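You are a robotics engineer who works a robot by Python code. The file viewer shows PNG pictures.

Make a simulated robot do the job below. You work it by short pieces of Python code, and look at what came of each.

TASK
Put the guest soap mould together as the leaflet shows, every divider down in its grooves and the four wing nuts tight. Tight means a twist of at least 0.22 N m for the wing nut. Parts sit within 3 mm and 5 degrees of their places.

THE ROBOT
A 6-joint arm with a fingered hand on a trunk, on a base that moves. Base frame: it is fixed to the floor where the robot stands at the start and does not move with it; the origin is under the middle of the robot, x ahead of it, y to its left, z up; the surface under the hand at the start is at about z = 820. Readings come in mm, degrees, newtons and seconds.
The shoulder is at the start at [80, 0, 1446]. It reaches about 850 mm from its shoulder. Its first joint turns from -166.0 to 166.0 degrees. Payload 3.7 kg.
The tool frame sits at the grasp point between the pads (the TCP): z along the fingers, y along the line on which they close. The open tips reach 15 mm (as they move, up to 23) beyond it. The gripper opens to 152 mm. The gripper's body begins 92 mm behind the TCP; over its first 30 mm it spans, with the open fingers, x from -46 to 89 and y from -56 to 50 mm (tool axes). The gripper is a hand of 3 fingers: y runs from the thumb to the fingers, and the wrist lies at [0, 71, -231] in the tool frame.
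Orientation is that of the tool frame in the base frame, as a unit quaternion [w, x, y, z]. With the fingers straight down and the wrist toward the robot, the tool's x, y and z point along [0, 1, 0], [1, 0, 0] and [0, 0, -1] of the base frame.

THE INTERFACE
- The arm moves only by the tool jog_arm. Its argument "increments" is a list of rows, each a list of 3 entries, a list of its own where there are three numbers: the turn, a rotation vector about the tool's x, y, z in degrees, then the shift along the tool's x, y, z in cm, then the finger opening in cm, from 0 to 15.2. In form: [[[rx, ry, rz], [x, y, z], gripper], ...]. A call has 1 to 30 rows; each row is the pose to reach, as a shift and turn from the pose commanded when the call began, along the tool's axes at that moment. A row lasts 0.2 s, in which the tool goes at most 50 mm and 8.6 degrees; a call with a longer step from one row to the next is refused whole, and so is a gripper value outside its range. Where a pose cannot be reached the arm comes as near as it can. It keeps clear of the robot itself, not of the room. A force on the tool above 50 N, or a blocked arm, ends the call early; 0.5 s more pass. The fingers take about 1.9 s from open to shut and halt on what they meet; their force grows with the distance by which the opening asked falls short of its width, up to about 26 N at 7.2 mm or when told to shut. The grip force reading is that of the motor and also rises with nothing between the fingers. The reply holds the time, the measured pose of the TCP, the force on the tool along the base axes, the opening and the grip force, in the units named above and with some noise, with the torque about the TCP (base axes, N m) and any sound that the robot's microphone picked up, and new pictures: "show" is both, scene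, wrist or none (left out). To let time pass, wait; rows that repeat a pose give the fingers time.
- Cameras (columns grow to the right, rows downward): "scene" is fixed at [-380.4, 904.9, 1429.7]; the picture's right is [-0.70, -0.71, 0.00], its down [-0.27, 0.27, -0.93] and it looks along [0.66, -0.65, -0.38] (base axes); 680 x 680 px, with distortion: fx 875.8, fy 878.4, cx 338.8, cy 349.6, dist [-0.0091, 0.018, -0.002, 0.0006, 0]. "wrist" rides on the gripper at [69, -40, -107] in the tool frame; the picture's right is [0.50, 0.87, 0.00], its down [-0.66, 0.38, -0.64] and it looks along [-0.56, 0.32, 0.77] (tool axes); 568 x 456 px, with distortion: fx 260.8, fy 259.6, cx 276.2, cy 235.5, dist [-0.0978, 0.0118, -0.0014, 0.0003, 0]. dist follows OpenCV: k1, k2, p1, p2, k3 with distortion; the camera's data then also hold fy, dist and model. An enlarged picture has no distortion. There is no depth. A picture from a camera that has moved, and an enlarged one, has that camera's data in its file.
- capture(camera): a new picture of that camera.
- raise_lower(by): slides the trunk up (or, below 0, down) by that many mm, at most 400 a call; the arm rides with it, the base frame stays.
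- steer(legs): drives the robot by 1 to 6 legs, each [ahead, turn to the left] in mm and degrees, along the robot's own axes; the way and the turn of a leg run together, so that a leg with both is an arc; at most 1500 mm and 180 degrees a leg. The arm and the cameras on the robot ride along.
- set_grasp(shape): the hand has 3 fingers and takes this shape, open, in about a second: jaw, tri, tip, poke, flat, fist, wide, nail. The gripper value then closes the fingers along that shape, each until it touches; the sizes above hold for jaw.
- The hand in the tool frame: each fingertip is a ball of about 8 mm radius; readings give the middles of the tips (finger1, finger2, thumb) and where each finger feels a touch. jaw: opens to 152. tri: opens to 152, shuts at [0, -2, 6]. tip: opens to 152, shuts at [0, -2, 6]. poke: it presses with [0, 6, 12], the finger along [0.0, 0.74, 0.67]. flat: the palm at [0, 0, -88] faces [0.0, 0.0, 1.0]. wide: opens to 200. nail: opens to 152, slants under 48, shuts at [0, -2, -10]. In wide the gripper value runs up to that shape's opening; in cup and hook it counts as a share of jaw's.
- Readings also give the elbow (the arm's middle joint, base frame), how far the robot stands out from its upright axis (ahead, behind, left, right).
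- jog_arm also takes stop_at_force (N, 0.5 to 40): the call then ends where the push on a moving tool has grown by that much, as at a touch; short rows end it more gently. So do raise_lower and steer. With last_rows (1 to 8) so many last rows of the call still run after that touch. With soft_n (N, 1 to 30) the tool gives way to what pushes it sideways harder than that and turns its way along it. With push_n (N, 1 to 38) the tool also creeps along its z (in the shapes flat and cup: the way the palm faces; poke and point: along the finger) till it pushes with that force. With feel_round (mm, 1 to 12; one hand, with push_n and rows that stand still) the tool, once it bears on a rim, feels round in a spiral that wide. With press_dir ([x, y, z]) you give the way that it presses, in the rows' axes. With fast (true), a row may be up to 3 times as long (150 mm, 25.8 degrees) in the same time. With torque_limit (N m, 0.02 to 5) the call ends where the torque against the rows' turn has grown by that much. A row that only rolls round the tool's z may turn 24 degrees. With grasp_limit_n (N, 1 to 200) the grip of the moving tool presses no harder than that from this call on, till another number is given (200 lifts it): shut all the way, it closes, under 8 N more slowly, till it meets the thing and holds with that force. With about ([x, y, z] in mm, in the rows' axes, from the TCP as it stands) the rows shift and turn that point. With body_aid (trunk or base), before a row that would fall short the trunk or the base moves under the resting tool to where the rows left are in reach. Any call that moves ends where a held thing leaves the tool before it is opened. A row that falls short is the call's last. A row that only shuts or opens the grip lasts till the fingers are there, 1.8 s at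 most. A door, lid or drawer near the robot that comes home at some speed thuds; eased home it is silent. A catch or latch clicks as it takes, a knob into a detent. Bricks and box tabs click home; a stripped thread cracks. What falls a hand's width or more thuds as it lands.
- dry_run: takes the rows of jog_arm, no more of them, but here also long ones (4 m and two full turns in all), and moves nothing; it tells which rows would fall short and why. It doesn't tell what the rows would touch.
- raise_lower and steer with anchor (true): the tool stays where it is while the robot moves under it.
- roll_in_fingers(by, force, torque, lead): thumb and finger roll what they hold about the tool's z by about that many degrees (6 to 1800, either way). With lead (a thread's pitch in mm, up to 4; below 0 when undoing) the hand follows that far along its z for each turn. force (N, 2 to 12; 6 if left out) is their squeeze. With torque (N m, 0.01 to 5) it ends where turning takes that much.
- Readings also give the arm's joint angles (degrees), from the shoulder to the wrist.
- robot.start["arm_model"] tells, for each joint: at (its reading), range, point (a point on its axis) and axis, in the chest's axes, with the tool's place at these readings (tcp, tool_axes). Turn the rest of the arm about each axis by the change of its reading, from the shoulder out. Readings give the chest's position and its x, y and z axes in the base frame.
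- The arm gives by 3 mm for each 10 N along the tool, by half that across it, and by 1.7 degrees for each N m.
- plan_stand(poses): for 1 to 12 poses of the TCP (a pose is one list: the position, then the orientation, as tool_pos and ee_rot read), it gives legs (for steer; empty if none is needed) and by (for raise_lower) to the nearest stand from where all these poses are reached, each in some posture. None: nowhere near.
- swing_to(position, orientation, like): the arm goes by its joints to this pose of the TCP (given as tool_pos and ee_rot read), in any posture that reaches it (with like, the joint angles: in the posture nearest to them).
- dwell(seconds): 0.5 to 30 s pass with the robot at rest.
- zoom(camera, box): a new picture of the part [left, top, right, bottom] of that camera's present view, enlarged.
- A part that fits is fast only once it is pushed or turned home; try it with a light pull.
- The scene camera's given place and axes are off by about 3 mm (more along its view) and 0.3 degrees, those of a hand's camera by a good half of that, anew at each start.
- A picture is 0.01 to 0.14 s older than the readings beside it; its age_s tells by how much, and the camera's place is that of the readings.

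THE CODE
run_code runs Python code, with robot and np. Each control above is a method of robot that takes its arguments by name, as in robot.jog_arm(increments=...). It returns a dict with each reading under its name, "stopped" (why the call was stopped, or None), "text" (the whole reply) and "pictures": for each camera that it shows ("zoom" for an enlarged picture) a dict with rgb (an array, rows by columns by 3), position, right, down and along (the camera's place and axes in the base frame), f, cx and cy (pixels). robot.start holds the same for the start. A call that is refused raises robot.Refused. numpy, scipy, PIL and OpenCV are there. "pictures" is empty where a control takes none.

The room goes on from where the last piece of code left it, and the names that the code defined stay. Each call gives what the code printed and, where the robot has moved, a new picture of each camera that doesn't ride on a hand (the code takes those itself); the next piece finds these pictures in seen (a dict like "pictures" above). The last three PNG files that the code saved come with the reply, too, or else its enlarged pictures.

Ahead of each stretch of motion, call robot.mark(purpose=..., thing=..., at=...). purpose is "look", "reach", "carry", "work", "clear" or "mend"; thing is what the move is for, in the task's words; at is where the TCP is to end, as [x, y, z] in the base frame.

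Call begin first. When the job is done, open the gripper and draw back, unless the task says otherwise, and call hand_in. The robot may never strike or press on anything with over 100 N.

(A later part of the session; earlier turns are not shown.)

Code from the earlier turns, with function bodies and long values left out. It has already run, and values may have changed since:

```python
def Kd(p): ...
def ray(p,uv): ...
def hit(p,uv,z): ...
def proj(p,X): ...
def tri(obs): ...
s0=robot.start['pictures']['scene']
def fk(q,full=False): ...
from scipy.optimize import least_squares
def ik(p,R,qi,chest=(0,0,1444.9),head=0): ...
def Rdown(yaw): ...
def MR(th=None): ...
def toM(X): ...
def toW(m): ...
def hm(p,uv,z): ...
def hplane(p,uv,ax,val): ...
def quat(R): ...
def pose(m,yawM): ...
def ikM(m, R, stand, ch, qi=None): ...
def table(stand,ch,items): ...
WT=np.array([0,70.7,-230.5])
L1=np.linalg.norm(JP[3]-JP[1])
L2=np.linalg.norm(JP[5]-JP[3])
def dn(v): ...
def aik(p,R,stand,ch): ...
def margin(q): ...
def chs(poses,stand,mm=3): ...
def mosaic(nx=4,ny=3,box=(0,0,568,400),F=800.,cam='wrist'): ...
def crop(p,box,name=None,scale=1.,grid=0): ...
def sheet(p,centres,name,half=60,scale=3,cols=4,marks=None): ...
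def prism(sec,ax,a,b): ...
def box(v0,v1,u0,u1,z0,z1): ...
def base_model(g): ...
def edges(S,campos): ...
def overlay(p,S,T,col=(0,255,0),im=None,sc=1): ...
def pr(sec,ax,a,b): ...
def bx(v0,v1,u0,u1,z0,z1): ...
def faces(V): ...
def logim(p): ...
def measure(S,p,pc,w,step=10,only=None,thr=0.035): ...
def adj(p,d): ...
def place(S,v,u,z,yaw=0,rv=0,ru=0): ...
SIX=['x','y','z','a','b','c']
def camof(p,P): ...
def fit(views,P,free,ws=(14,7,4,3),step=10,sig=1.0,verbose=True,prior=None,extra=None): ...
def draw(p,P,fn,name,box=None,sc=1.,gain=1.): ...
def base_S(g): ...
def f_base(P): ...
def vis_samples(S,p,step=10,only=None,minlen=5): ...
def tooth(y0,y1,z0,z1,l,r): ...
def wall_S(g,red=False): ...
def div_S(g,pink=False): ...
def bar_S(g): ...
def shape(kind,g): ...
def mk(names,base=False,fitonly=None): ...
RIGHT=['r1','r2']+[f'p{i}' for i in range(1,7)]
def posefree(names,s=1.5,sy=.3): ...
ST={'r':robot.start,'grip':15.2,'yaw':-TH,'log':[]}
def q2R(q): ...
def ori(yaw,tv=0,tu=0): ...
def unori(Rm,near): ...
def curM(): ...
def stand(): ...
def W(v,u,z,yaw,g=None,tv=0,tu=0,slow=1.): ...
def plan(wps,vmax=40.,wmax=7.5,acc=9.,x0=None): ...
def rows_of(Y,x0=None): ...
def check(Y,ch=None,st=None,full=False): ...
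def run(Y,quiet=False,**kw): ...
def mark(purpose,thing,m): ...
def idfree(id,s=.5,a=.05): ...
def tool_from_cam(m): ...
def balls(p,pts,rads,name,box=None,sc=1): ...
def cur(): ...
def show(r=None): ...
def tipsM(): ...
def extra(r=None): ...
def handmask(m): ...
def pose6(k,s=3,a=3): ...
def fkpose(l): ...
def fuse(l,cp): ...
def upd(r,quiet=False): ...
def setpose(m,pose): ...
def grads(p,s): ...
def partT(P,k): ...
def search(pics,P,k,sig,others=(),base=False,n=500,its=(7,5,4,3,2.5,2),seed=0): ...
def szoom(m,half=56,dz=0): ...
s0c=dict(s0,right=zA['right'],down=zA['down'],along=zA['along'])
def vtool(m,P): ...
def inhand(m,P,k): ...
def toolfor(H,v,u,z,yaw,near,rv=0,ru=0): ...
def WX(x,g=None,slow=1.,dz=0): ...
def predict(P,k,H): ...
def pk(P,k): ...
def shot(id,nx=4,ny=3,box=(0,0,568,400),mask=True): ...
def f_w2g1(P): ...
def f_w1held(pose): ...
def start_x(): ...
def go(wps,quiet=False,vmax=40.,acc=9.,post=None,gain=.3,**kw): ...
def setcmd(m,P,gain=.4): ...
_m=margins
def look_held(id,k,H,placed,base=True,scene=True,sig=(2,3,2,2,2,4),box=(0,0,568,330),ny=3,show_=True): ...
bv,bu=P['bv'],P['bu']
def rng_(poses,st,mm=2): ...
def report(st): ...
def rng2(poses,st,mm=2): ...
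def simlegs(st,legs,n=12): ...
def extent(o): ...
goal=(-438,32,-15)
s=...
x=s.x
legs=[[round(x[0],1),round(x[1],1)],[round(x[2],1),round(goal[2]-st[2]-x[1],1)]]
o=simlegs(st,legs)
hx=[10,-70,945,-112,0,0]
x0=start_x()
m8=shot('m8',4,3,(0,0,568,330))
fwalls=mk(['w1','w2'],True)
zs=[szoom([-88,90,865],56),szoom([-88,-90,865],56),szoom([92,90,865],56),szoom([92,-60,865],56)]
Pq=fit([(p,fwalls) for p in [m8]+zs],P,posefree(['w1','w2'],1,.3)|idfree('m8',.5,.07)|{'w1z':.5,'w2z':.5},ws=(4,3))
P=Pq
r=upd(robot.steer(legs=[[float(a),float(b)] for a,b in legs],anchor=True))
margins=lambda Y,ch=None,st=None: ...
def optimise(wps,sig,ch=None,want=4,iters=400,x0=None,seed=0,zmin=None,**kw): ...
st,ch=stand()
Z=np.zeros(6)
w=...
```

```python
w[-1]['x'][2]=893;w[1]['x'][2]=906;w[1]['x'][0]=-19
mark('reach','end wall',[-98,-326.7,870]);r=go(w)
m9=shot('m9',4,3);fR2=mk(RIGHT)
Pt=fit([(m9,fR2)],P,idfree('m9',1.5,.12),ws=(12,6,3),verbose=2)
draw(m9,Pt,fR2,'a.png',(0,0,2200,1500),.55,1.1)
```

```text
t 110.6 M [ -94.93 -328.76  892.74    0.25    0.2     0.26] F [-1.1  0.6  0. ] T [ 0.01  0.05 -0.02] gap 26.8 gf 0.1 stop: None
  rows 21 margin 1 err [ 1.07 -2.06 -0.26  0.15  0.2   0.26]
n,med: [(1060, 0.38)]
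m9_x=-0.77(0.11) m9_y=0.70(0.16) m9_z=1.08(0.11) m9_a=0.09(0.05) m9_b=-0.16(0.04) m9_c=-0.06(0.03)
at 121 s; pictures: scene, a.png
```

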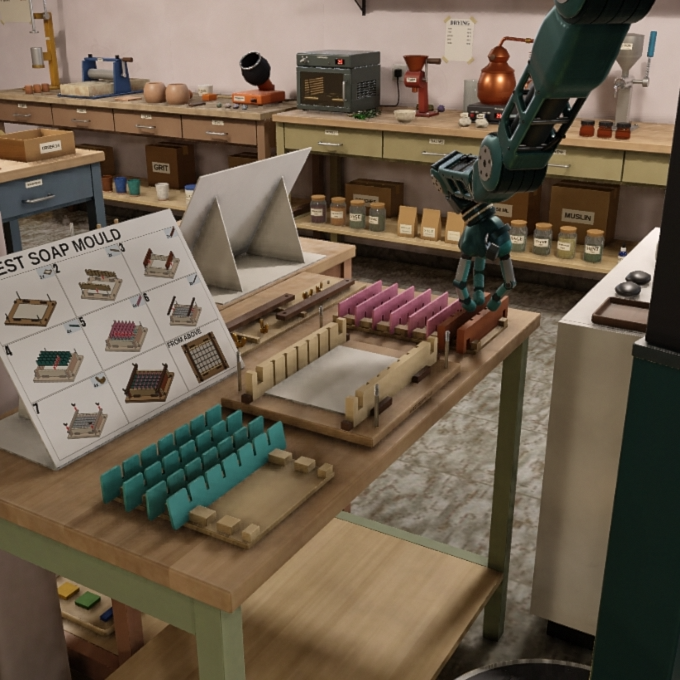

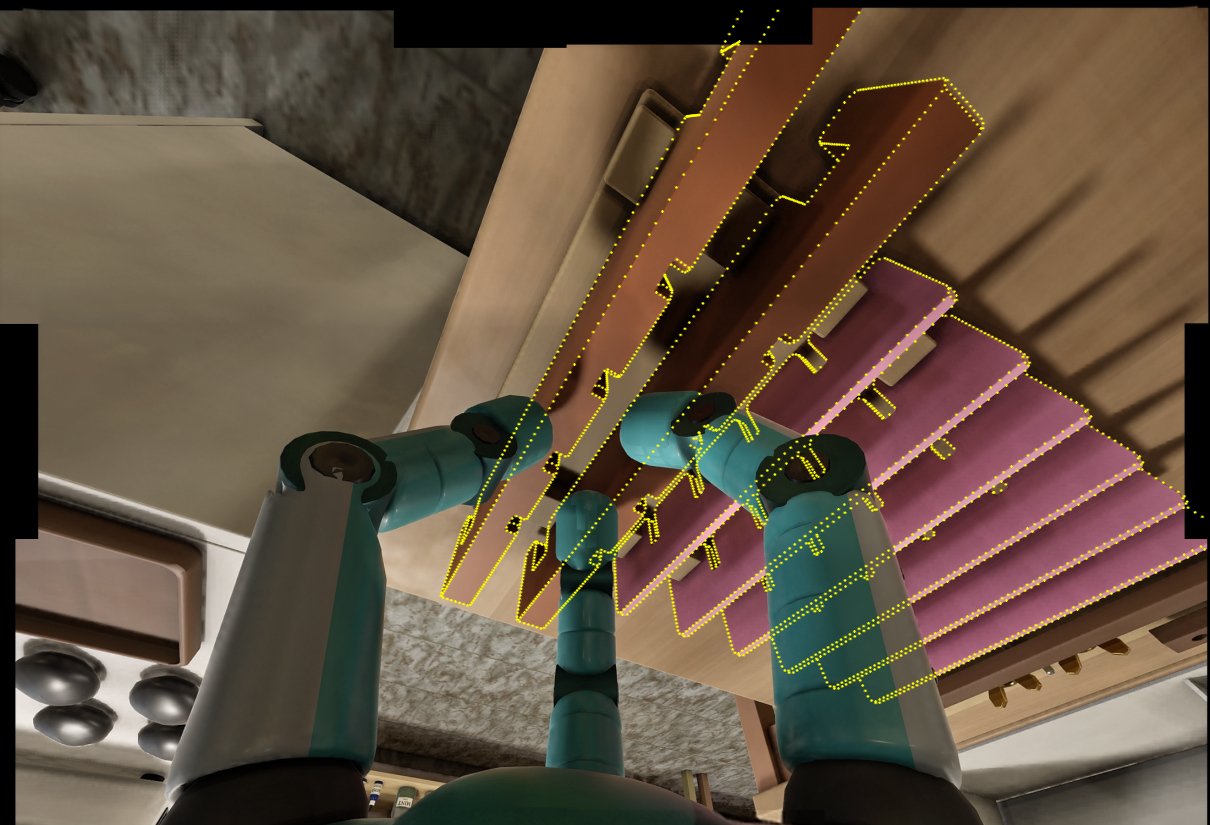

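```python
P=Pt;setcmd(m9,P,.5)
v,u=P['r1v'],P['r1u']
r=go([W(v+5.7,u,883,.1,2.5,slow=.2),W(v+5.7,u,871,.1,2.5,slow=.1)],stop_at_force=4);print(tipsM())
if r['stopped'] is None:
    r=go([[v+6.4,u,870.7,.1,0,0,1.8],[v+7,u,870.5,.1,0,0,0],[v+7,u,870.5,.1,0,0,0],[v+7,u,870.5,.1,0,0,0]],grasp_limit_n=12);extra();print(tipsM())
za=szoom([v,u,865],60);fw=mk(['r2','r1'],False,['r1'])
Ps=fit([(za,fw)],dict(P,r1z=P['rz']),pose6('r1',1,2)|{'r1z':.2},ws=(8,5,3));draw(za,Ps,fw,'b.png',sc=.8)
```

```text
visual tool [ -95.38 -330.26  892.23    0.2     0.02    0.26] minus fused [-0.45 -1.49 -0.5  -0.06 -0.18 -0.  ] minus chain [ 0.3  -2.94 -0.69  0.05 -0.04  0.18]
t 126.5 M [ -99.34 -325.48  872.25    0.21    0.11    0.24] F [-0.2 -0.6 -0.1] T [0.   0.   0.01] gap 26.8 gf 0.0 stop: None
  rows 5 margin 5 err [-0.22  1.2   1.25  0.11  0.11  0.24]
[[ -88.5  -307.12  866.25]
 [ -89.66 -343.32  866.3 ]
 [-120.33 -325.93  865.71]]
t 128.9 M [ -98.04 -325.68  870.18    0.24   -0.08   -0.45] F [ 0.6 -0.5  0.8] T [-0.05  0.02 -0.01] gap 22.6 gf 12.4 stop: None
  rows 4 margin 10 err [-0.22  1.   -0.32  0.14 -0.08 -0.45]
mean force: [0.19, 0.54, 0.38] | fingertips: [[10.1, 6.3, 2.5], [-9.7, 5.9, 3.8], [0.0, -19.4, 5.1]] | touch: [[9.6, 0.4, 4.2], [-10.2, 0.2, 4.2], [-0.4, -13.9, 5.2]] | joint angles: [32.1, 35.9, 0.0, 42.0, -29.1, -105.8, -46.9]
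[[ -91.79 -315.57  867.6 ]
 [ -92.11 -335.38  866.45]
 [-117.45 -325.8   865.11]]
n,med: [(243, 0.21)]
r1v=-104.08(0.25) r1u=-327.39(0.57) r1z=828.42(0.18) r1y=0.15(0.08) r1rv=0.09(0.12) r1ru=-2.15(0.31)
at 130 s; pictures: scene, b.png
```

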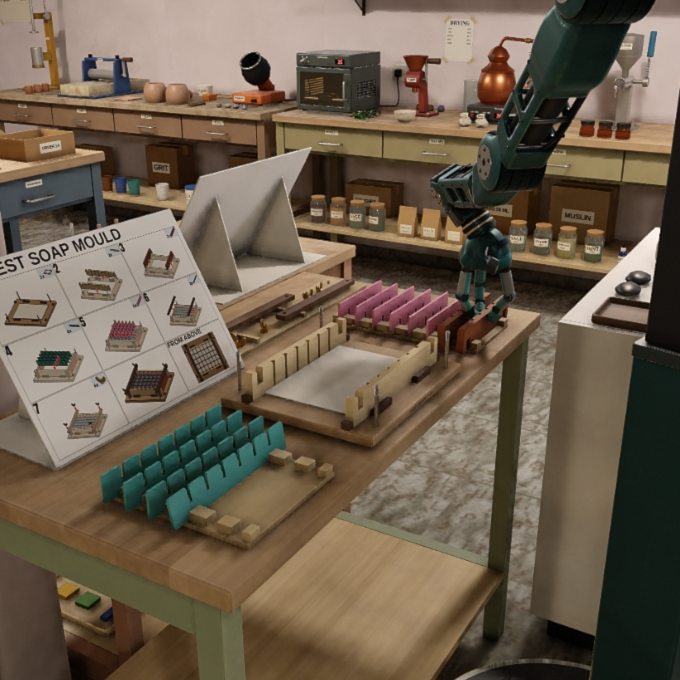

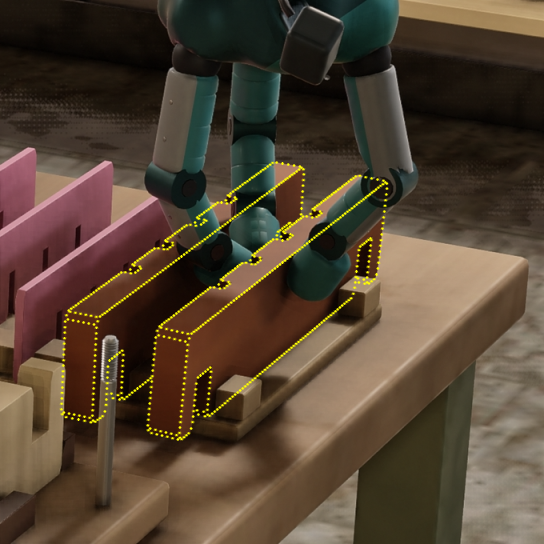

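```python
tr=(P['bv']+0.2,P['bu']+0.25-124.4)
w=optimise([W(-97.4,-327,884,.1,slow=.25),W(-95,-345,922,3),W(-45,-300,950,50),W(0,-160,960,86),W(tr[0],tr[1]+7,957,90.1),W(tr[0],tr[1]+7,936,90.1,slow=.4)],
  [Z,[1,15,1,1,0,0],[20,20,5,10,0,0],[3,15,1,2,0,0],Z,Z],zmin=[0,920,940,958,0,0],want=2.5,vmax=36)
mark('carry','end wall',[tr[0],tr[1]+7,881]);r=go(w,vmax=36);extra()
Hn=(Rdown(0).T@np.eye(3),np.array([-1.0,-6.5,42.0]))
m10,Ps=look_held('m10','r1',Hn,['w1','w2'])
```

```text
opt 20 rows, margin 2.2 [[-97.0, -327.0, 884.0, 0.0, 0.0, 0.0], [-95.0, -351.0, 922.0, 3.0, 0.0, 0.0], [-47.0, -306.0, 950.0, 50.0, 0.0, 0.0], [0.0, -160.0, 960.0, 84.0, 0.0, 0.0], [3.0, -111.0, 957.0, 90.0, 0.0, 0.0], [3.0, -111.0, 936.0, 90.0, 0.0, 0.0]]
t 135.4 M [   2.5  -109.02  935.1    89.82   -0.24    0.03] F [ 0.6 -0.2 -1.1] T [-0.01  0.02  0.01] gap 22.8 gf 12.2 stop: None
  rows 21 margin 2 err [-0.23  2.32 -0.9  -0.28 -0.24  0.03]
fingertips: [[10.7, 5.9, 4.1], [-11.5, 5.8, 2.9], [-0.6, -19.4, 4.5]] | touch: [[10.4, 0.1, 4.2], [-11.3, 0.1, 4.1], [-0.2, -13.7, 4.3]] | joint angles: [-4.7, 12.4, 0.0, 95.2, -39.9, -98.1, -108.2]
n,med: [(733, 0.71)]
m10_x=-0.98(0.21) m10_y=-0.72(0.30) m10_z=-0.63(0.14) m10_a=0.07(0.06) m10_b=-0.09(0.04) m10_c=-0.02(0.04)
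n,med: [(295, 0.41), (340, 0.57)]
r1v=1.04(0.10) r1u=-116.20(0.08) r1z=894.05(0.12) r1y=89.70(0.04) r1rv=0.76(0.09) r1ru=-1.67(0.13)
pred [   3.3  -115.5   893.09   89.82    0.24   -0.03] seen [   1.04 -116.2   894.05   89.7     0.76   -1.67]
at 148 s; pictures: scene, a.png, b.png
```

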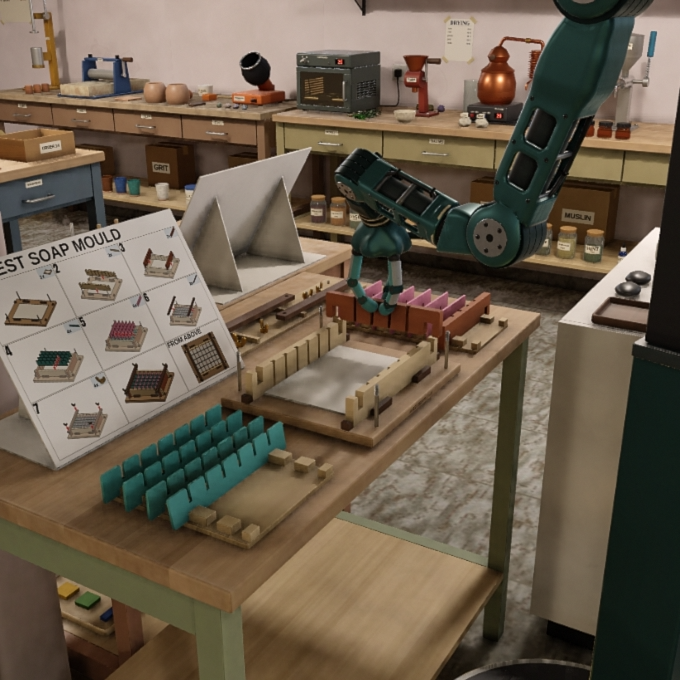

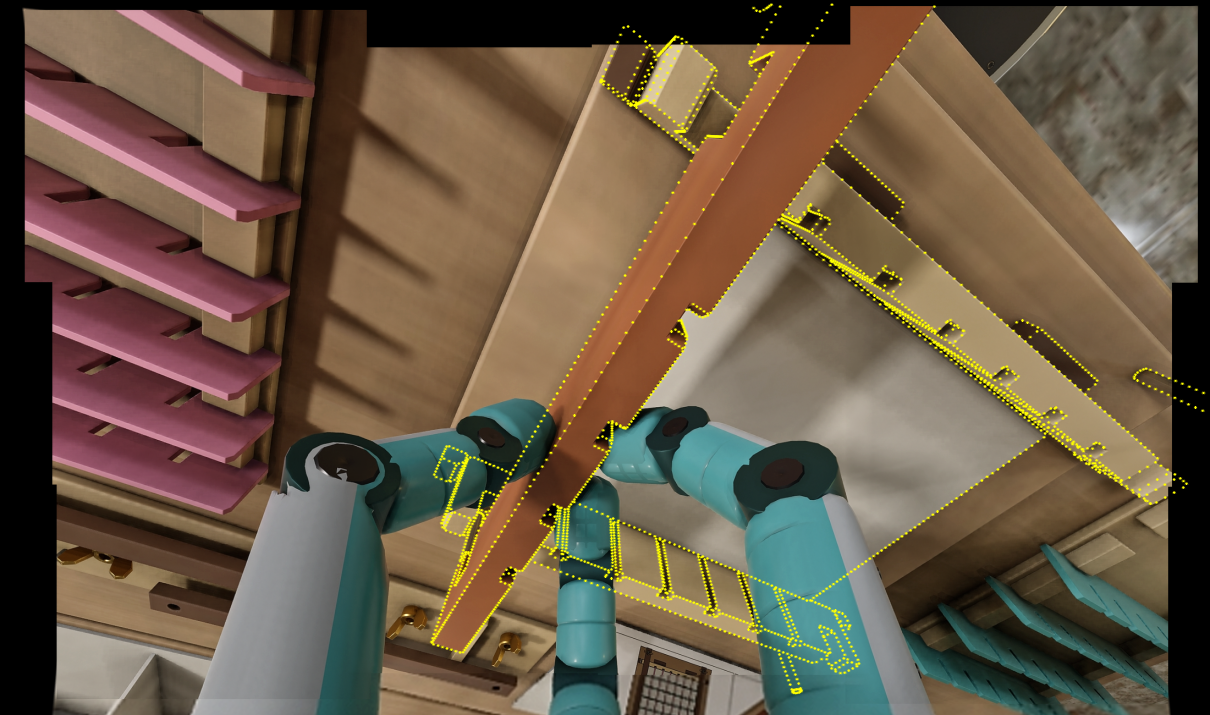

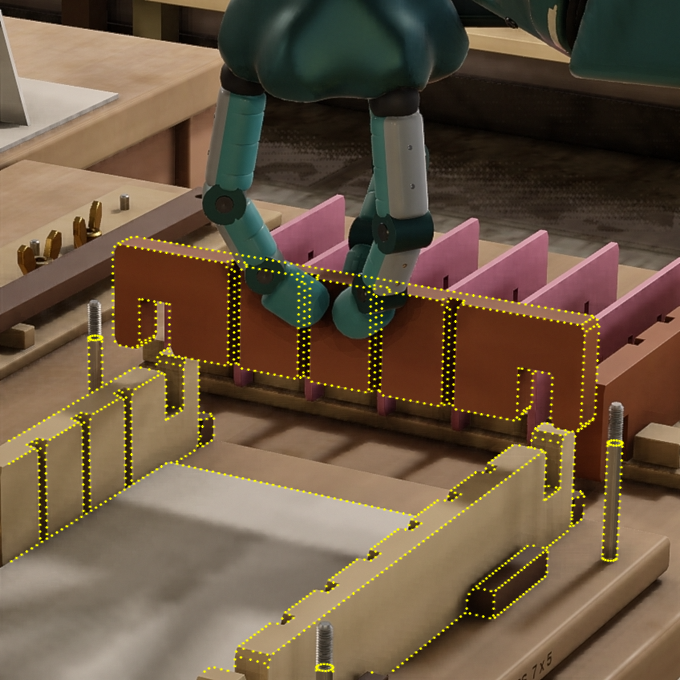

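```python
def insert(m,Ps,k,tgt,near,dzs,force=5,slow=(.15,.1),over=2):
    H=inhand(m,Ps,k);setcmd(m,Ps,.6);x=toolfor(H,*tgt,near);print('tool target',x)
    r=go([WX(x,dz=dzs[0],slow=slow[0])]+[WX(x,dz=d,slow=slow[1]) for d in dzs[1:]],stop_at_force=force);extra()
    return H,x,r
def scene_check(k,H,placed,half=70,sig=1):
    Pt=predict(P,k,H);print('pred',pk(Pt,k));za=szoom(pk(Pt,k)[:3]+[0,0,20],half);fw=mk(list(placed)+[k],2,[k])
    Pq=fit([(za,fw)],Pt,pose6(k,sig,1),ws=(8,5,3));draw(za,Pq,fw,'b.png');return Pq
H,x,r=insert(m10,Ps,'r1',(2.45,6.08-124.4,P['bz'],90.1),90,(46,20,-2),slow=(.15,.12))
Pq=scene_check('r1',H,['w1','w2'])
```

```text
visual tool [   2.14 -110.58  935.03   89.78   -0.26   -0.07] minus fused [-0.35 -1.57 -0.07 -0.04 -0.02 -0.1 ] minus chain [-0.52  0.06 -0.7  -0.24 -0.19 -0.08]
tool target [   2.97 -111.5   880.07   90.17    0.51   -1.75]
t 155.2 M [   4.32 -111.78  880.53   90.32    1.05   -1.88] F [ 0.5 -1.5  3. ] T [-0.03 -0.   -0.01] gap 22.9 gf 12.3 stop: None
  rows 13 margin 18 err [ 1.35 -0.27  2.46  0.16  0.54 -0.14]
fingertips: [[10.7, 5.9, 4.1], [-11.5, 5.8, 2.9], [-0.6, -19.4, 4.5]] | touch: [[11.2, -0.2, 3.6], [-11.1, -0.8, 3.6], [0.3, -13.7, 5.3]] | joint angles: [-5.7, 11.0, 0.0, 84.8, -41.2, -88.0, -99.4]
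pred [   4.21 -118.69  839.74   90.26   -0.54    0.14]
n,med: [(255, 0.27)]
r1v=3.21(0.46) r1u=-119.20(0.82) r1z=839.35(0.40) r1y=89.95(0.22) r1rv=0.10(0.13) r1ru=-0.00(0.60)
at 157 s; pictures: scene, b.png
```

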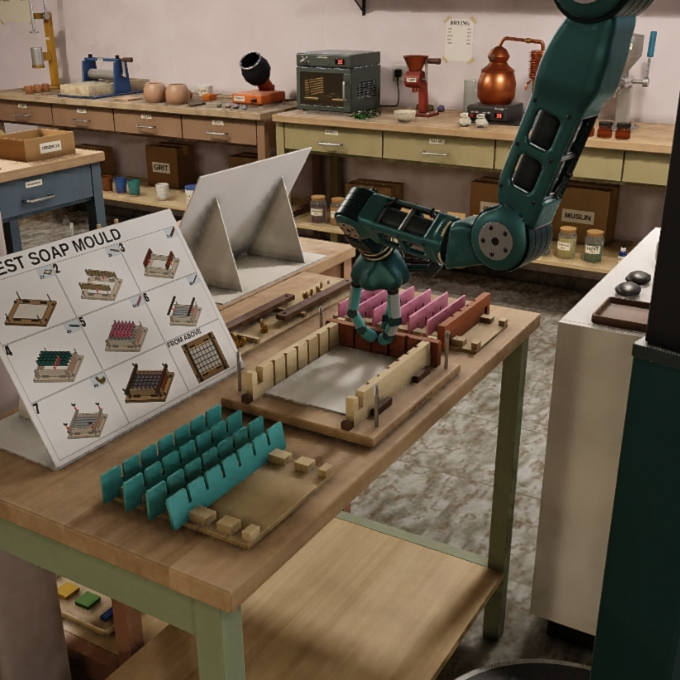

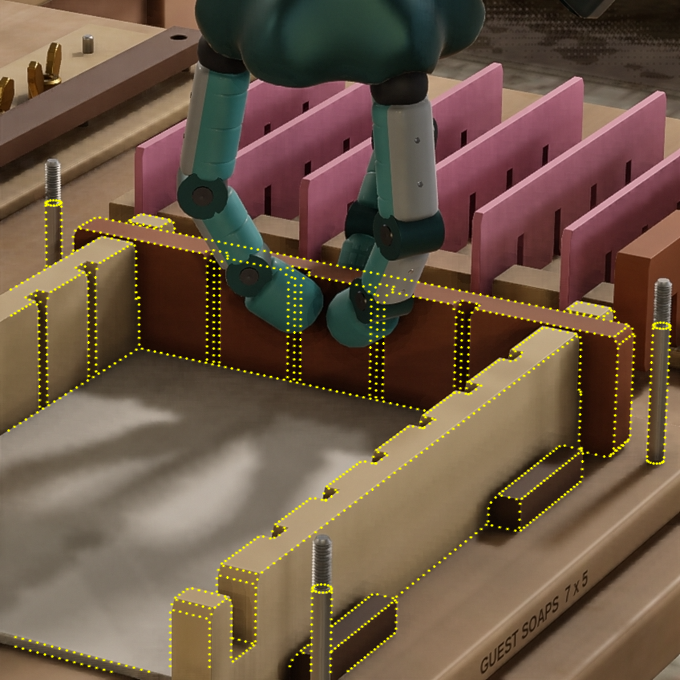

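```python
P.update(r1v=2.6,r1u=-118.4,r1z=P['bz'],r1y=90.1)
ST['chain']=curM()+[0,0,.3,0,0,0];x0=start_x()
v,u=P['r2v'],P['r2u']
mark('clear','end wall',[3,-112,910])
r=go([np.r_[x0,g] for g in (2.6,3.2,3.2)],quiet=True);show()
mark('reach','second end wall',[v+7,u,870])
w=optimise([W(3,-113,908,89,3.2,slow=.5),W(-22,-220,922,50,2.8),W(v+7,u,913,.1,2.6)],[Z,[20,20,3,10,0,0],Z],zmin=[0,918,0],want=2.5)
r=go(w)
def trunk(by,**kw):
    r=upd(robot.raise_lower(by=by,**kw));ST['chain']=ST['chain']+np.array([0,0,0 if kw.get('anchor') else by,0,0,0]);print('chain err',curM()-ST['chain'],stand());return r
trunk(-22)
m11=shot('m11',4,2,(0,0,568,300));fR2=mk(RIGHT[1:])
P=fit([(m11,fR2)],P,idfree('m11',1.5,.12),ws=(12,6,3),verbose=2)
draw(m11,P,fR2,'a.png',(0,0,2200,1300),.4,1.1)
```

```text
t 159.2 M [   4.4  -111.72  880.57   90.28    0.9    -1.77] F [-0.1 -0.5 -0.2] T [-0.01 -0.02 -0.03] gap 30.6 gf 0.1 stop: None
opt 17 rows, margin 2.1 [[3.0, -113.0, 908.0, 89.0, 0.0, 0.0], [-18.0, -219.0, 922.0, 51.0, 0.0, 0.0], [-60.0, -327.0, 913.0, 0.0, 0.0, 0.0]]
t 163.7 M [ -59.63 -327.09  910.53    0.07   -0.35    0.26] F [-0.   0.3 -0.3] T [ 0.03  0.   -0.01] gap 28.0 gf 0.1 stop: None
  rows 17 margin 2 err [ 0.17 -0.45 -2.47 -0.03 -0.35  0.26]
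t 165.6 M [ -59.57 -326.93  889.51    0.17   -0.4     0.26] F [-0.1 -0.2 -0.1] T [ 0.02 -0.01  0.02] gap 28.0 gf 0.0 stop: None
chain err [ 0.18 -0.15 -0.75  0.08 -0.29  0.18] ((np.float64(-437.5091883884768), np.float64(37.00235261218936), np.float64(-13.711497463218404)), np.float64(1423.2))
n,med: [(856, 0.43)]
m11_x=-0.85(0.12) m11_y=-0.65(0.21) m11_z=0.52(0.12) m11_a=0.03(0.06) m11_b=-0.05(0.04) m11_c=-0.06(0.03)
at 181 s; pictures: scene, a.png
```

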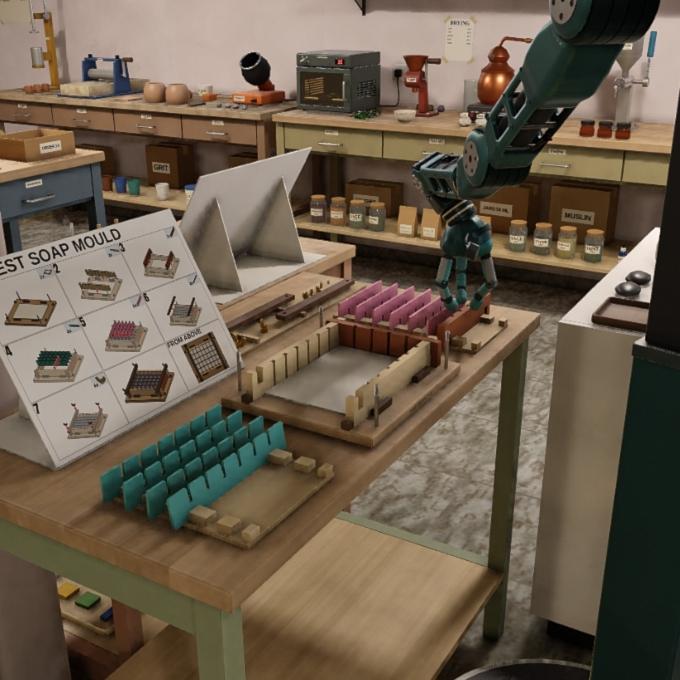

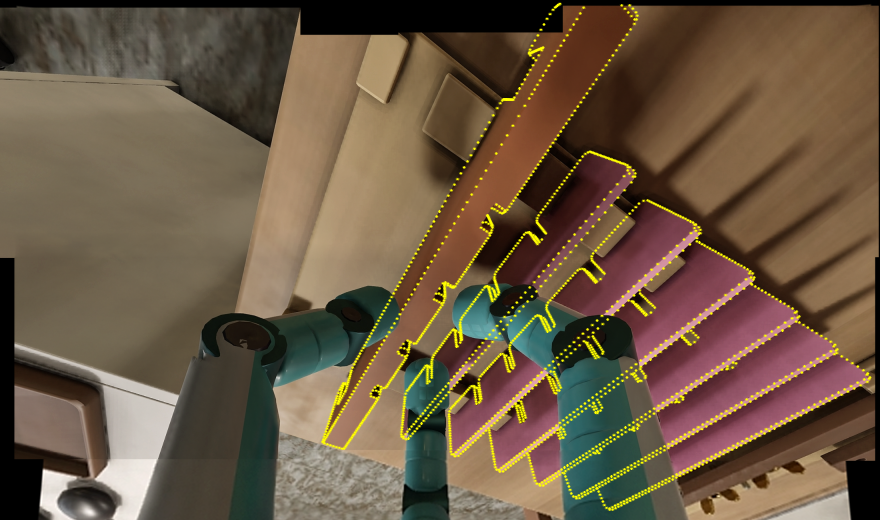

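```python
setcmd(m11,P,.5)
r=go([W(v+7,u,880,.1,2.7,slow=.2),W(v+7,u,869.7,.1,2.7,slow=.1)],stop_at_force=4);print(tipsM())
if r['stopped'] is None:
    r=go([[v+7.6,u,869.7,.1,0,0,1.8]]+[[v+8,u,869.7,.1,0,0,0]]*3,grasp_limit_n=12);extra();print(tipsM())
za=szoom([v,u,865],60);fw=mk(['p1','r2'],False,['r2'])
Ps=fit([(za,fw)],dict(P,r2z=P['rz']),pose6('r2',1,2)|{'r2z':.2},ws=(8,5,3));draw(za,Ps,fw,'b.png',sc=.6)
tr=(2.45,6.08+124.4)
w=optimise([W(v+8,u-2,884,.1,slow=.25),W(v+10,u-18,920,-2),W(0,-290,930,-45),W(65,-190,955,-85),W(40,0,960,-90),W(tr[0],tr[1]-7,957,-89.9),W(tr[0],tr[1]-7,936,-89.9,slow=.4)],
  [Z,[2,12,1,1,0,0],[20,15,5,10,0,0],[20,10,1,8,0,0],[15,15,1,3,0,0],Z,Z],zmin=[0,918,925,954,958,0,0],want=2.5,vmax=38,iters=600)
check(plan(w,x0=start_x(),vmax=38,wmax=7.5*38/40),full=True)
```

```text
visual tool [ -60.54 -327.22  888.66    0.18   -0.48    0.25] minus fused [-0.96 -0.3  -0.85  0.01 -0.08 -0.01] minus chain [-0.78 -0.45 -1.6   0.09 -0.37  0.17]
t 186.0 M [ -58.98 -326.49  869.45    0.21   -0.19   -0.13] F [-0.1 -0.1 -0.7] T [ 0.01 -0.01  0.01] gap 27.9 gf 0.0 stop: None
  rows 5 margin 5 err [ 0.82  0.15 -0.25  0.11 -0.19 -0.13]
[[ -48.37 -307.07  863.87]
 [ -48.44 -345.57  863.36]
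 [ -81.31 -326.49  862.72]]
t 188.3 M [ -58.17 -325.89  868.66    0.22   -0.2    -0.15] F [-1.1 -0.9 -0.2] T [ 0.03  0.02 -0.02] gap 22.8 gf 12.2 stop: None
  rows 4 margin 11 err [ 0.63  0.75 -1.04  0.12 -0.2  -0.15]
mean force: [-0.59, -0.52, 0.06] | fingertips: [[10.5, 5.6, 3.4], [-9.9, 6.2, 3.8], [0.0, -19.5, 6.4]] | touch: [[10.0, 0.1, 2.8], [-10.0, -0.4, 3.2], [0.4, -13.0, 6.2]] | joint angles: [28.9, 44.6, 0.0, 29.4, -27.0, -104.1, -42.3]
[[ -52.63 -315.38  865.21]
 [ -51.95 -335.78  864.87]
 [ -77.7  -325.98  862.33]]
n,med: [(228, 0.18)]
r2v=-65.92(0.26) r2u=-326.55(0.57) r2z=828.35(0.18) r2y=0.16(0.09) r2rv=0.09(0.12) r2ru=-0.44(0.35)
opt 28 rows, margin -0.8 [[-59.0, -329.0, 884.0, 0.0, 0.0, 0.0], [-57.0, -359.0, 921.0, -2.0, 0.0, 0.0], [4.0, -286.0, 927.0, -42.0, 0.0, 0.0], [99.0, -183.0, 956.0, -93.0, 0.0, 0.0], [49.0, 18.0, 960.0, -97.0, 0.0, 0.0], [2.0, 123.0, 957.0, -90.0, 0.0, 0.0], [2.0, 123.0, 936.0, -90.0, 0.0, 0.0]]
[ -59. -327.  875.    0.   -0.   -0.    0.] [  29.   43.   33.  -27. -107.  -44.] 8
[ -59. -329.  884.    0.   -0.   -0.    0.] [  29.   43.   37.  -28. -109.  -45.] 6
[ -59. -336.  897.   -0.    0.    0.    0.] [  30.   43.   39.  -28. -111.  -47.] 4
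[ -58. -351.  913.   -1.    0.    0.    0.] [  31.   46.   37.  -29. -111.  -48.] 4
[ -53. -354.  923.   -6.    0.    0.    0.] [  31.   49.   32.  -26. -112.  -43.] 3
[ -43. -342.  924.  -13.    0.    0.    0.] [  31.   51.   28.  -21. -114.  -34.] 1
[ -32. -329.  924.  -20.    0.    0.    0.] [  30.   53.   25.  -16. -114.  -25.] 1
[ -21. -316.  925.  -27.    0.    0.    0.] [  29.   54.   22.  -11. -114.  -17.] 1
[ -10. -302.  925.  -34.    0.    0.    0.] [  28.   55.   19.   -5. -114.   -8.] -1
[   2. -289.  926.  -41.    0.    0.    0.] [  27.   55.   20.    0. -115.    1.] 0
[  14. -276.  928.  -48.    0.    0.    0.] [  26.   55.   21.    6. -115.    9.] 0
[  27. -265.  932.  -55.    0.    0.    0.] [  25.   56.   21.   11. -115.   18.] 0
[  41. -256.  935.  -62.    0.    0.    0.] [  24.   56.   21.   17. -113.   26.] 1
[  54. -246.  939.  -69.    0.    0.    0.] [  23.   55.   24.   22. -113.   34.] 2
[  68. -235.  944.  -76.    0.    0.    0.] [  22.   53.   28.   27. -112.   43.] 3
[  82. -222.  949.  -83.    0.    0.    0.] [  21.   51.   33.   31. -111.   53.] 4
[  95. -202.  954.  -90.    0.    0.    0.] [  19.   48.   41.   35. -110.   64.] 5
[  98. -165.  957.  -94.    0.    0.    0.] [  16.   42.   54.   38. -111.   74.] 4
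[  91. -128.  958.  -95.    0.    0.    0.] [  12.   37.   65.   40. -113.   81.] 2
[ 82. -92. 959. -96.   0.   0.   0.] [   9.   32.   74.   42. -113.   88.] 2
[ 72. -56. 960. -96.   0.   0.   0.] [   5.   28.   82.   43. -113.   93.] 2
[ 61. -20. 960. -97.   0.   0.   0.] [   1.   24.   88.   43. -112.   99.] 3
[ 50.  16. 960. -97.   0.   0.   0.] [  -4.   21.   93.   43. -110.  103.] 5
[ 36.  51. 960. -96.   0.   0.   0.] [  -8.   18.   97.   43. -109.  107.] 6
[ 22.  83. 960. -93.   0.   0.   0.] [ -13.   16.  101.   43. -108.  110.] 7
[ 10. 108. 959. -91.   0.   0.   0.] [ -17.   15.  103.   42. -108.  111.] 7
[  2. 123. 956. -90.   0.   0.   0.] [ -19.   14.  103.   42. -107.  112.] 8
[  2. 123. 942. -90.   0.   0.   0.] [ -19.   13.  101.   41. -105.  110.] 10
[  2. 123. 936. -90.   0.   0.   0.] [ -19.   13.  100.   41. -104.  109.] 11
29 rows; min margin -0.6 at row 8; max joint step 13
at 190 s; pictures: scene, b.png
```

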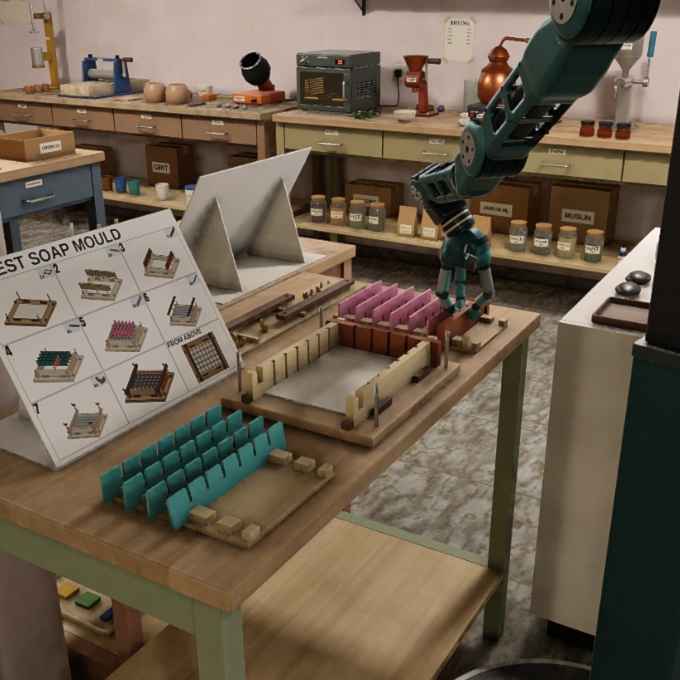

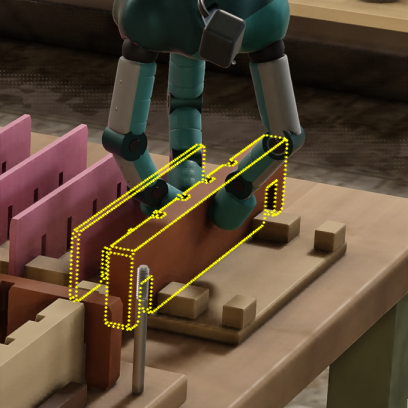

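```python
w=optimise([W(v+8,u-2,884,.1,slow=.25),W(v+14,u-22,921,-2,tv=1),W(20,-302,933,-44,tv=5,tu=-4.5),W(95,-185,957,-90,tv=2),W(45,10,960,-94),W(tr[0],tr[1]-7,957,-89.9),W(tr[0],tr[1]-7,936,-89.9,slow=.4)],
  [Z,[2,12,1,1,1,0],[15,15,3,5,2,2],[15,10,1,5,2,0],[15,15,1,3,0,0],Z,Z],zmin=[0,919,930,955,958,0,0],want=3,vmax=38,iters=500)
mark('carry','second end wall',[tr[0],tr[1]-7,880]);r=go(w,vmax=38);extra()
Hn=(Rdown(0).T@np.eye(3),np.array([-0.5,-7,40.5]))
m12,Ps=look_held('m12','r2',Hn,['w1','w2','r1'],sig=(1.5,1.5,1.5,1.5,1.5,3))
```

```text
opt 29 rows, margin 2.5 [[-59.0, -329.0, 884.0, 0.0, 0.0, 0.0], [-48.0, -357.0, 921.0, -2.0, 1.0, 0.0], [31.0, -298.0, 933.0, -42.0, 4.0, -4.0], [102.0, -193.0, 958.0, -92.0, 3.0, 0.0], [61.0, -4.0, 960.0, -96.0, 0.0, 0.0], [2.0, 123.0, 957.0, -90.0, 0.0, 0.0], [2.0, 123.0, 936.0, -90.0, 0.0, 0.0]]
t 196.3 M [  3.79 122.82 936.14 -90.04  -0.14   0.02] F [-0.1  0.1  0.1] T [ 0.01 -0.01 -0.03] gap 21.2 gf 11.7 stop: None
  rows 29 margin 3 err [ 1.34 -0.66  0.14 -0.14 -0.14  0.02]
fingertips: [[9.1, 4.9, 2.1], [-10.0, 5.6, 2.2], [0.0, -19.5, 6.4]] | touch: [[8.9, -1.2, 5.0], [-8.9, -0.3, 5.3], [0.2, -14.3, 6.2]] | joint angles: [-19.1, 12.9, 0.0, 99.8, 41.3, -103.9, 109.0]
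n,med: [(899, 0.61)]
m12_x=-0.73(0.16) m12_y=-0.04(0.28) m12_z=0.39(0.14) m12_a=0.04(0.06) m12_b=-0.09(0.04) m12_c=-0.02(0.04)
n,med: [(291, 0.57), (267, 0.36)]
r2v=4.04(0.11) r2u=129.39(0.08) r2z=896.08(0.11) r2y=-90.20(0.04) r2rv=-0.23(0.09) r2ru=-3.64(0.13)
pred [  3.2  129.84 895.64 -90.04  -0.14   0.02] seen [  4.04 129.39 896.08 -90.2   -0.23  -3.64]
at 237 s; pictures: scene, a.png, b.png
```

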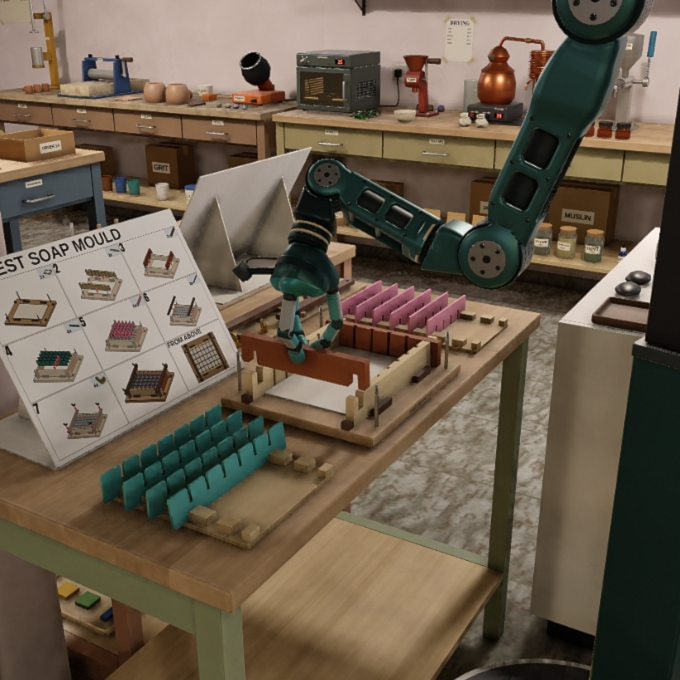

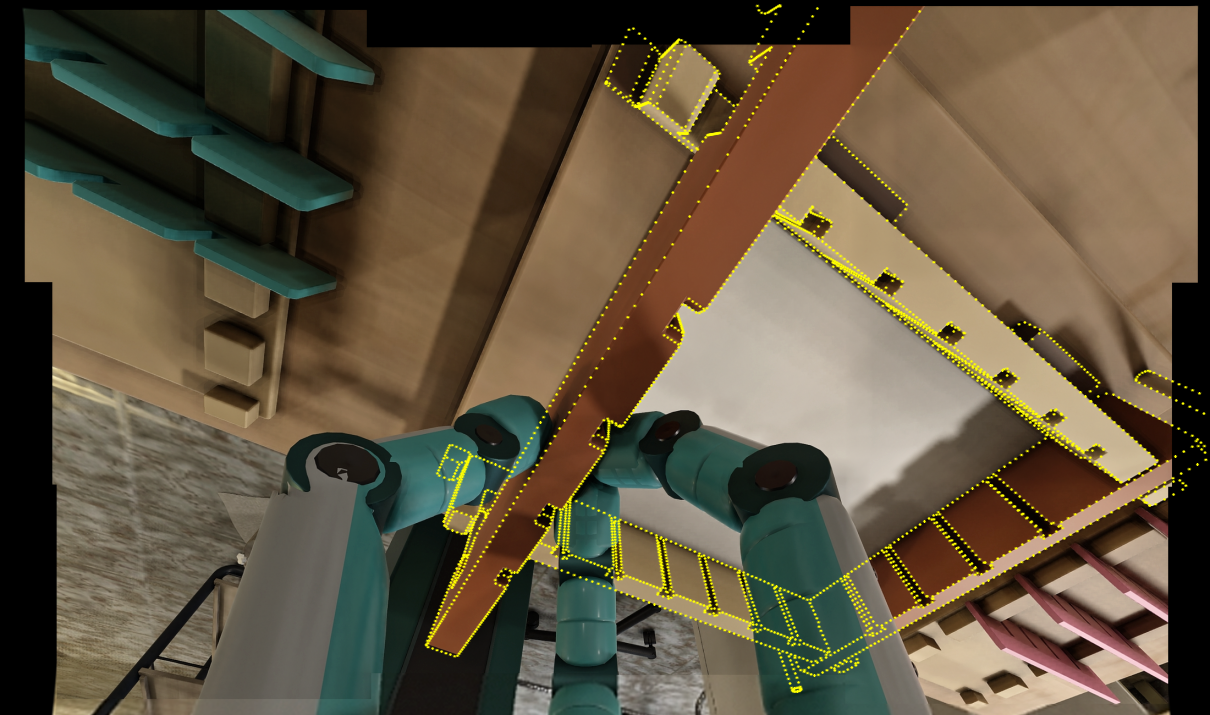

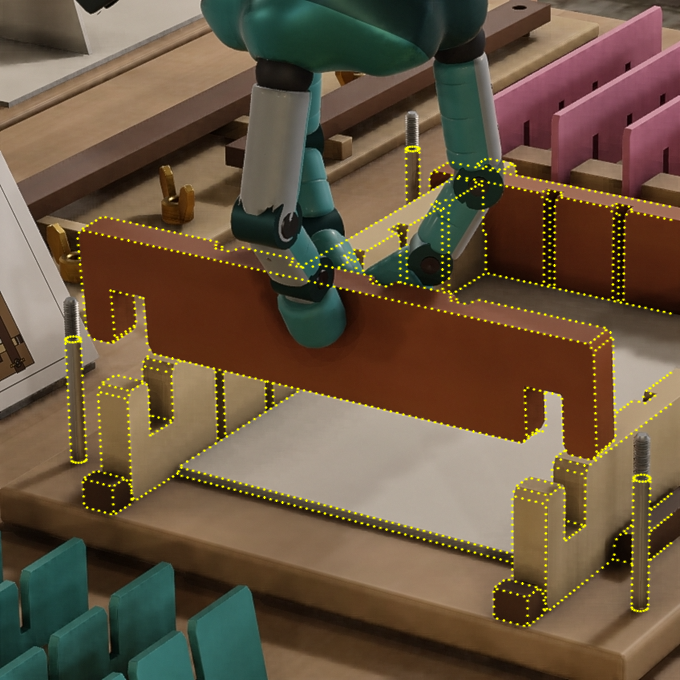

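```python
H,x,r=insert(m12,Ps,'r2',(2.45,6.08+124.4,P['bz'],-89.9),-90,(46,20,-2),slow=(.15,.12))
Pq=scene_check('r2',H,['w1','w2','r1'])
```

```text
visual tool [  3.18 123.56 935.76 -90.08  -0.15   0.11] minus fused [-0.61  0.73 -0.37 -0.04 -0.01  0.09] minus chain [ 0.33  0.27 -0.28 -0.14 -0.11  0.11]
tool target [  1.47 122.14 878.49 -89.77   0.07   3.75]
t 245.0 M [  2.21 122.08 879.47 -89.97   0.04   3.67] F [-0.3  0.2  0.1] T [ 0.   -0.02  0.03] gap 21.0 gf 12.2 stop: stopped in row 14: the force on the tool changed by as much as was asked; the commanded pose now lies on the row's line, as far along as the tool got
  rows 14 margin 12 err [ 0.73 -0.06 -0.07 -0.21 -0.03 -0.08]
fingertips: [[7.6, 4.7, 2.3], [-7.7, 4.5, 2.0], [0.1, -21.0, 5.2]] | touch: [[8.2, -0.5, 5.4], [-8.0, 0.0, 6.3], [-0.1, -14.3, 5.1]] | joint angles: [-16.7, 10.8, 0.0, 89.0, 43.8, -95.0, 98.9] | stopped in row 14: the force on the tool changed by as much as was asked; the commanded pose now lies on the row's line, as far along as the tool got
pred [  3.18 130.36 840.23 -90.1   -0.04  -0.08]
n,med: [(238, 0.21)]
r2v=3.15(0.52) r2u=130.67(0.74) r2z=839.41(0.43) r2y=-90.38(0.17) r2rv=-0.20(0.11) r2ru=0.10(0.41)
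at 246 s; pictures: scene, b.png
```

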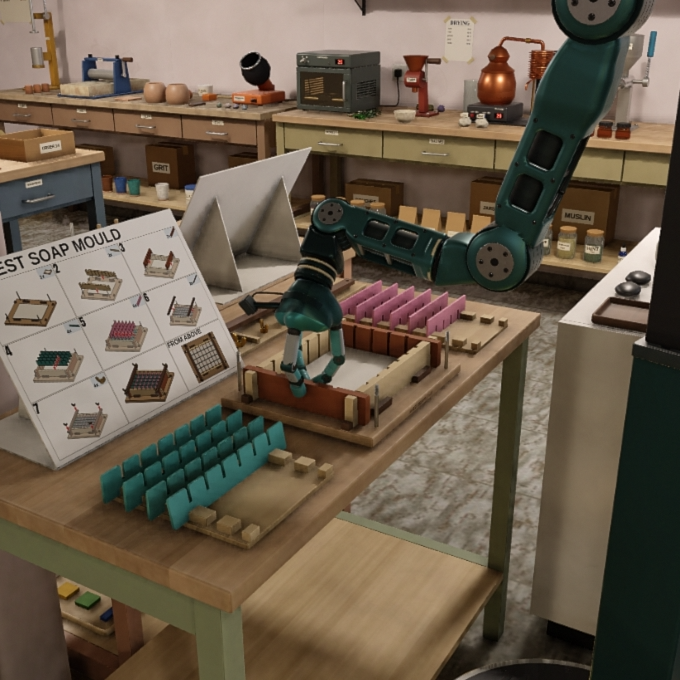

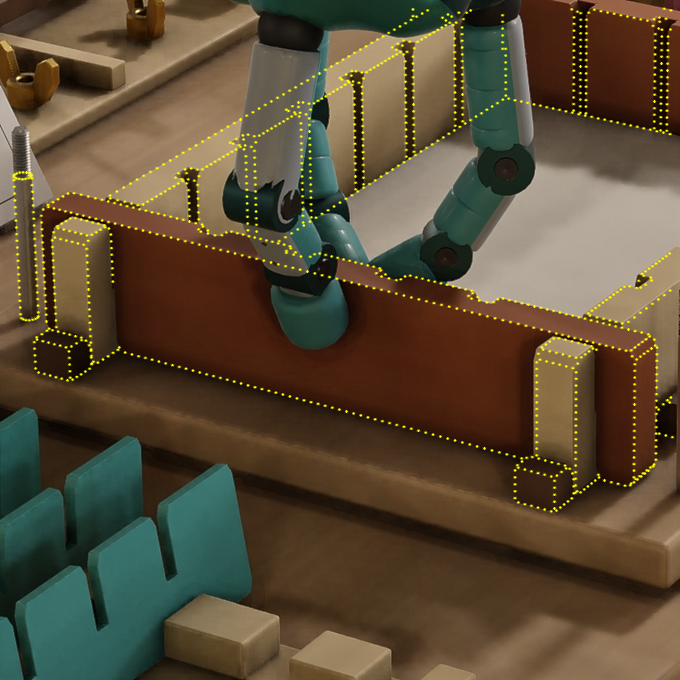

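```python
P.update(r2v=2.6,r2u=130.5,r2z=P['bz'],r2y=-89.9)
zs=[szoom([10,430,850],56),szoom([10,290,850],56)]
Pg=dict(P,g1z=P['rz'],g1ru=8)
Pg=search(zs,Pg,'g1',[1.5,1.5,.3,.5,.2,4],others=['g2','g3','g4'],n=250,its=(6,4,3,2))
fG=mk(['g1','g2','g3','g4'])
Pg=fit([(z,fG) for z in zs],Pg,{'g1v':1,'g1u':1,'g1y':.5,'g1ru':4,'g2ru':2,'g2v':.5,'g1z':.3},ws=(5,3))
draw(zs[0],Pg,fG,'a.png')
```

```text
n,med: [(970, 0.45), (921, 0.41)]
g1v=-30.45(0.29) g1u=354.58(0.34) g1y=-0.02(0.04) g1ru=10.59(0.25) g2ru=-0.02(0.30) g2v=8.53(0.17) g1z=827.72(0.25)
at 251 s; pictures: a.png
```

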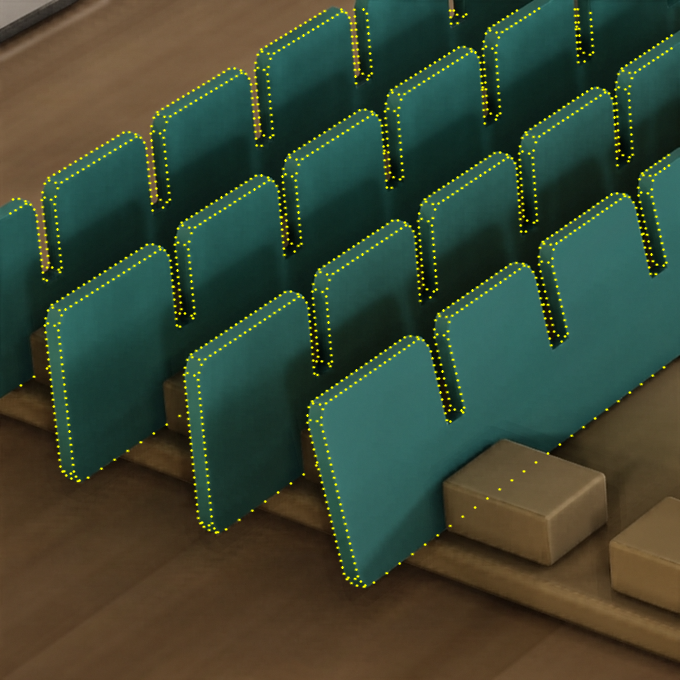

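```python
P=Pg;x0=start_x()
mark('clear','second end wall',[2,122,908])
r=go([np.r_[x0,g] for g in (2.6,3.2,3.2)],quiet=True);show()
mark('reach','green divider',[-21,354.8,866])
r=go([W(1.5,124,906,-91,3.2,tu=3,slow=.5),W(-10,230,915,-107,2.4),W(-21,354.8,889,-119.9,2.2)])
m13=shot('m13',4,2,(0,0,568,300))
P=fit([(m13,mk(['g1','g2','g3','g4','r2','w1','w2'],True))],P,idfree('m13',1,.1),ws=(8,4,3),verbose=2)
draw(m13,P,fG,'a.png',(0,0,2200,1100),.5,1.1);setcmd(m13,P,.5)
```

```text
t 252.6 M [  2.56 121.85 879.07 -90.04  -0.03   3.66] F [-0.   0.3 -0.3] T [0.03 0.02 0.  ] gap 31.2 gf 0.1 stop: None
t 256.0 M [ -20.81  356.02  889.15 -119.94    0.11   -0.22] F [ 0.2 -0.6 -0.2] T [ 0.02 -0.04 -0.01] gap 24.0 gf 0.1 stop: None
  rows 11 margin 13 err [ 0.19  1.22  0.15 -0.04  0.11 -0.22]
n,med: [(1202, 0.57)]
m13_x=0.65(0.11) m13_y=-0.04(0.13) m13_z=0.95(0.09) m13_a=-0.07(0.05) m13_b=-0.09(0.03) m13_c=-0.02(0.02)
visual tool [ -21.52  355.58  888.51 -119.98    0.04   -0.13] minus fused [-0.71 -0.44 -0.65 -0.04 -0.07  0.08] minus chain [-0.58  0.41 -0.54 -0.07  0.01 -0.07]
at 272 s; pictures: scene, a.png
```

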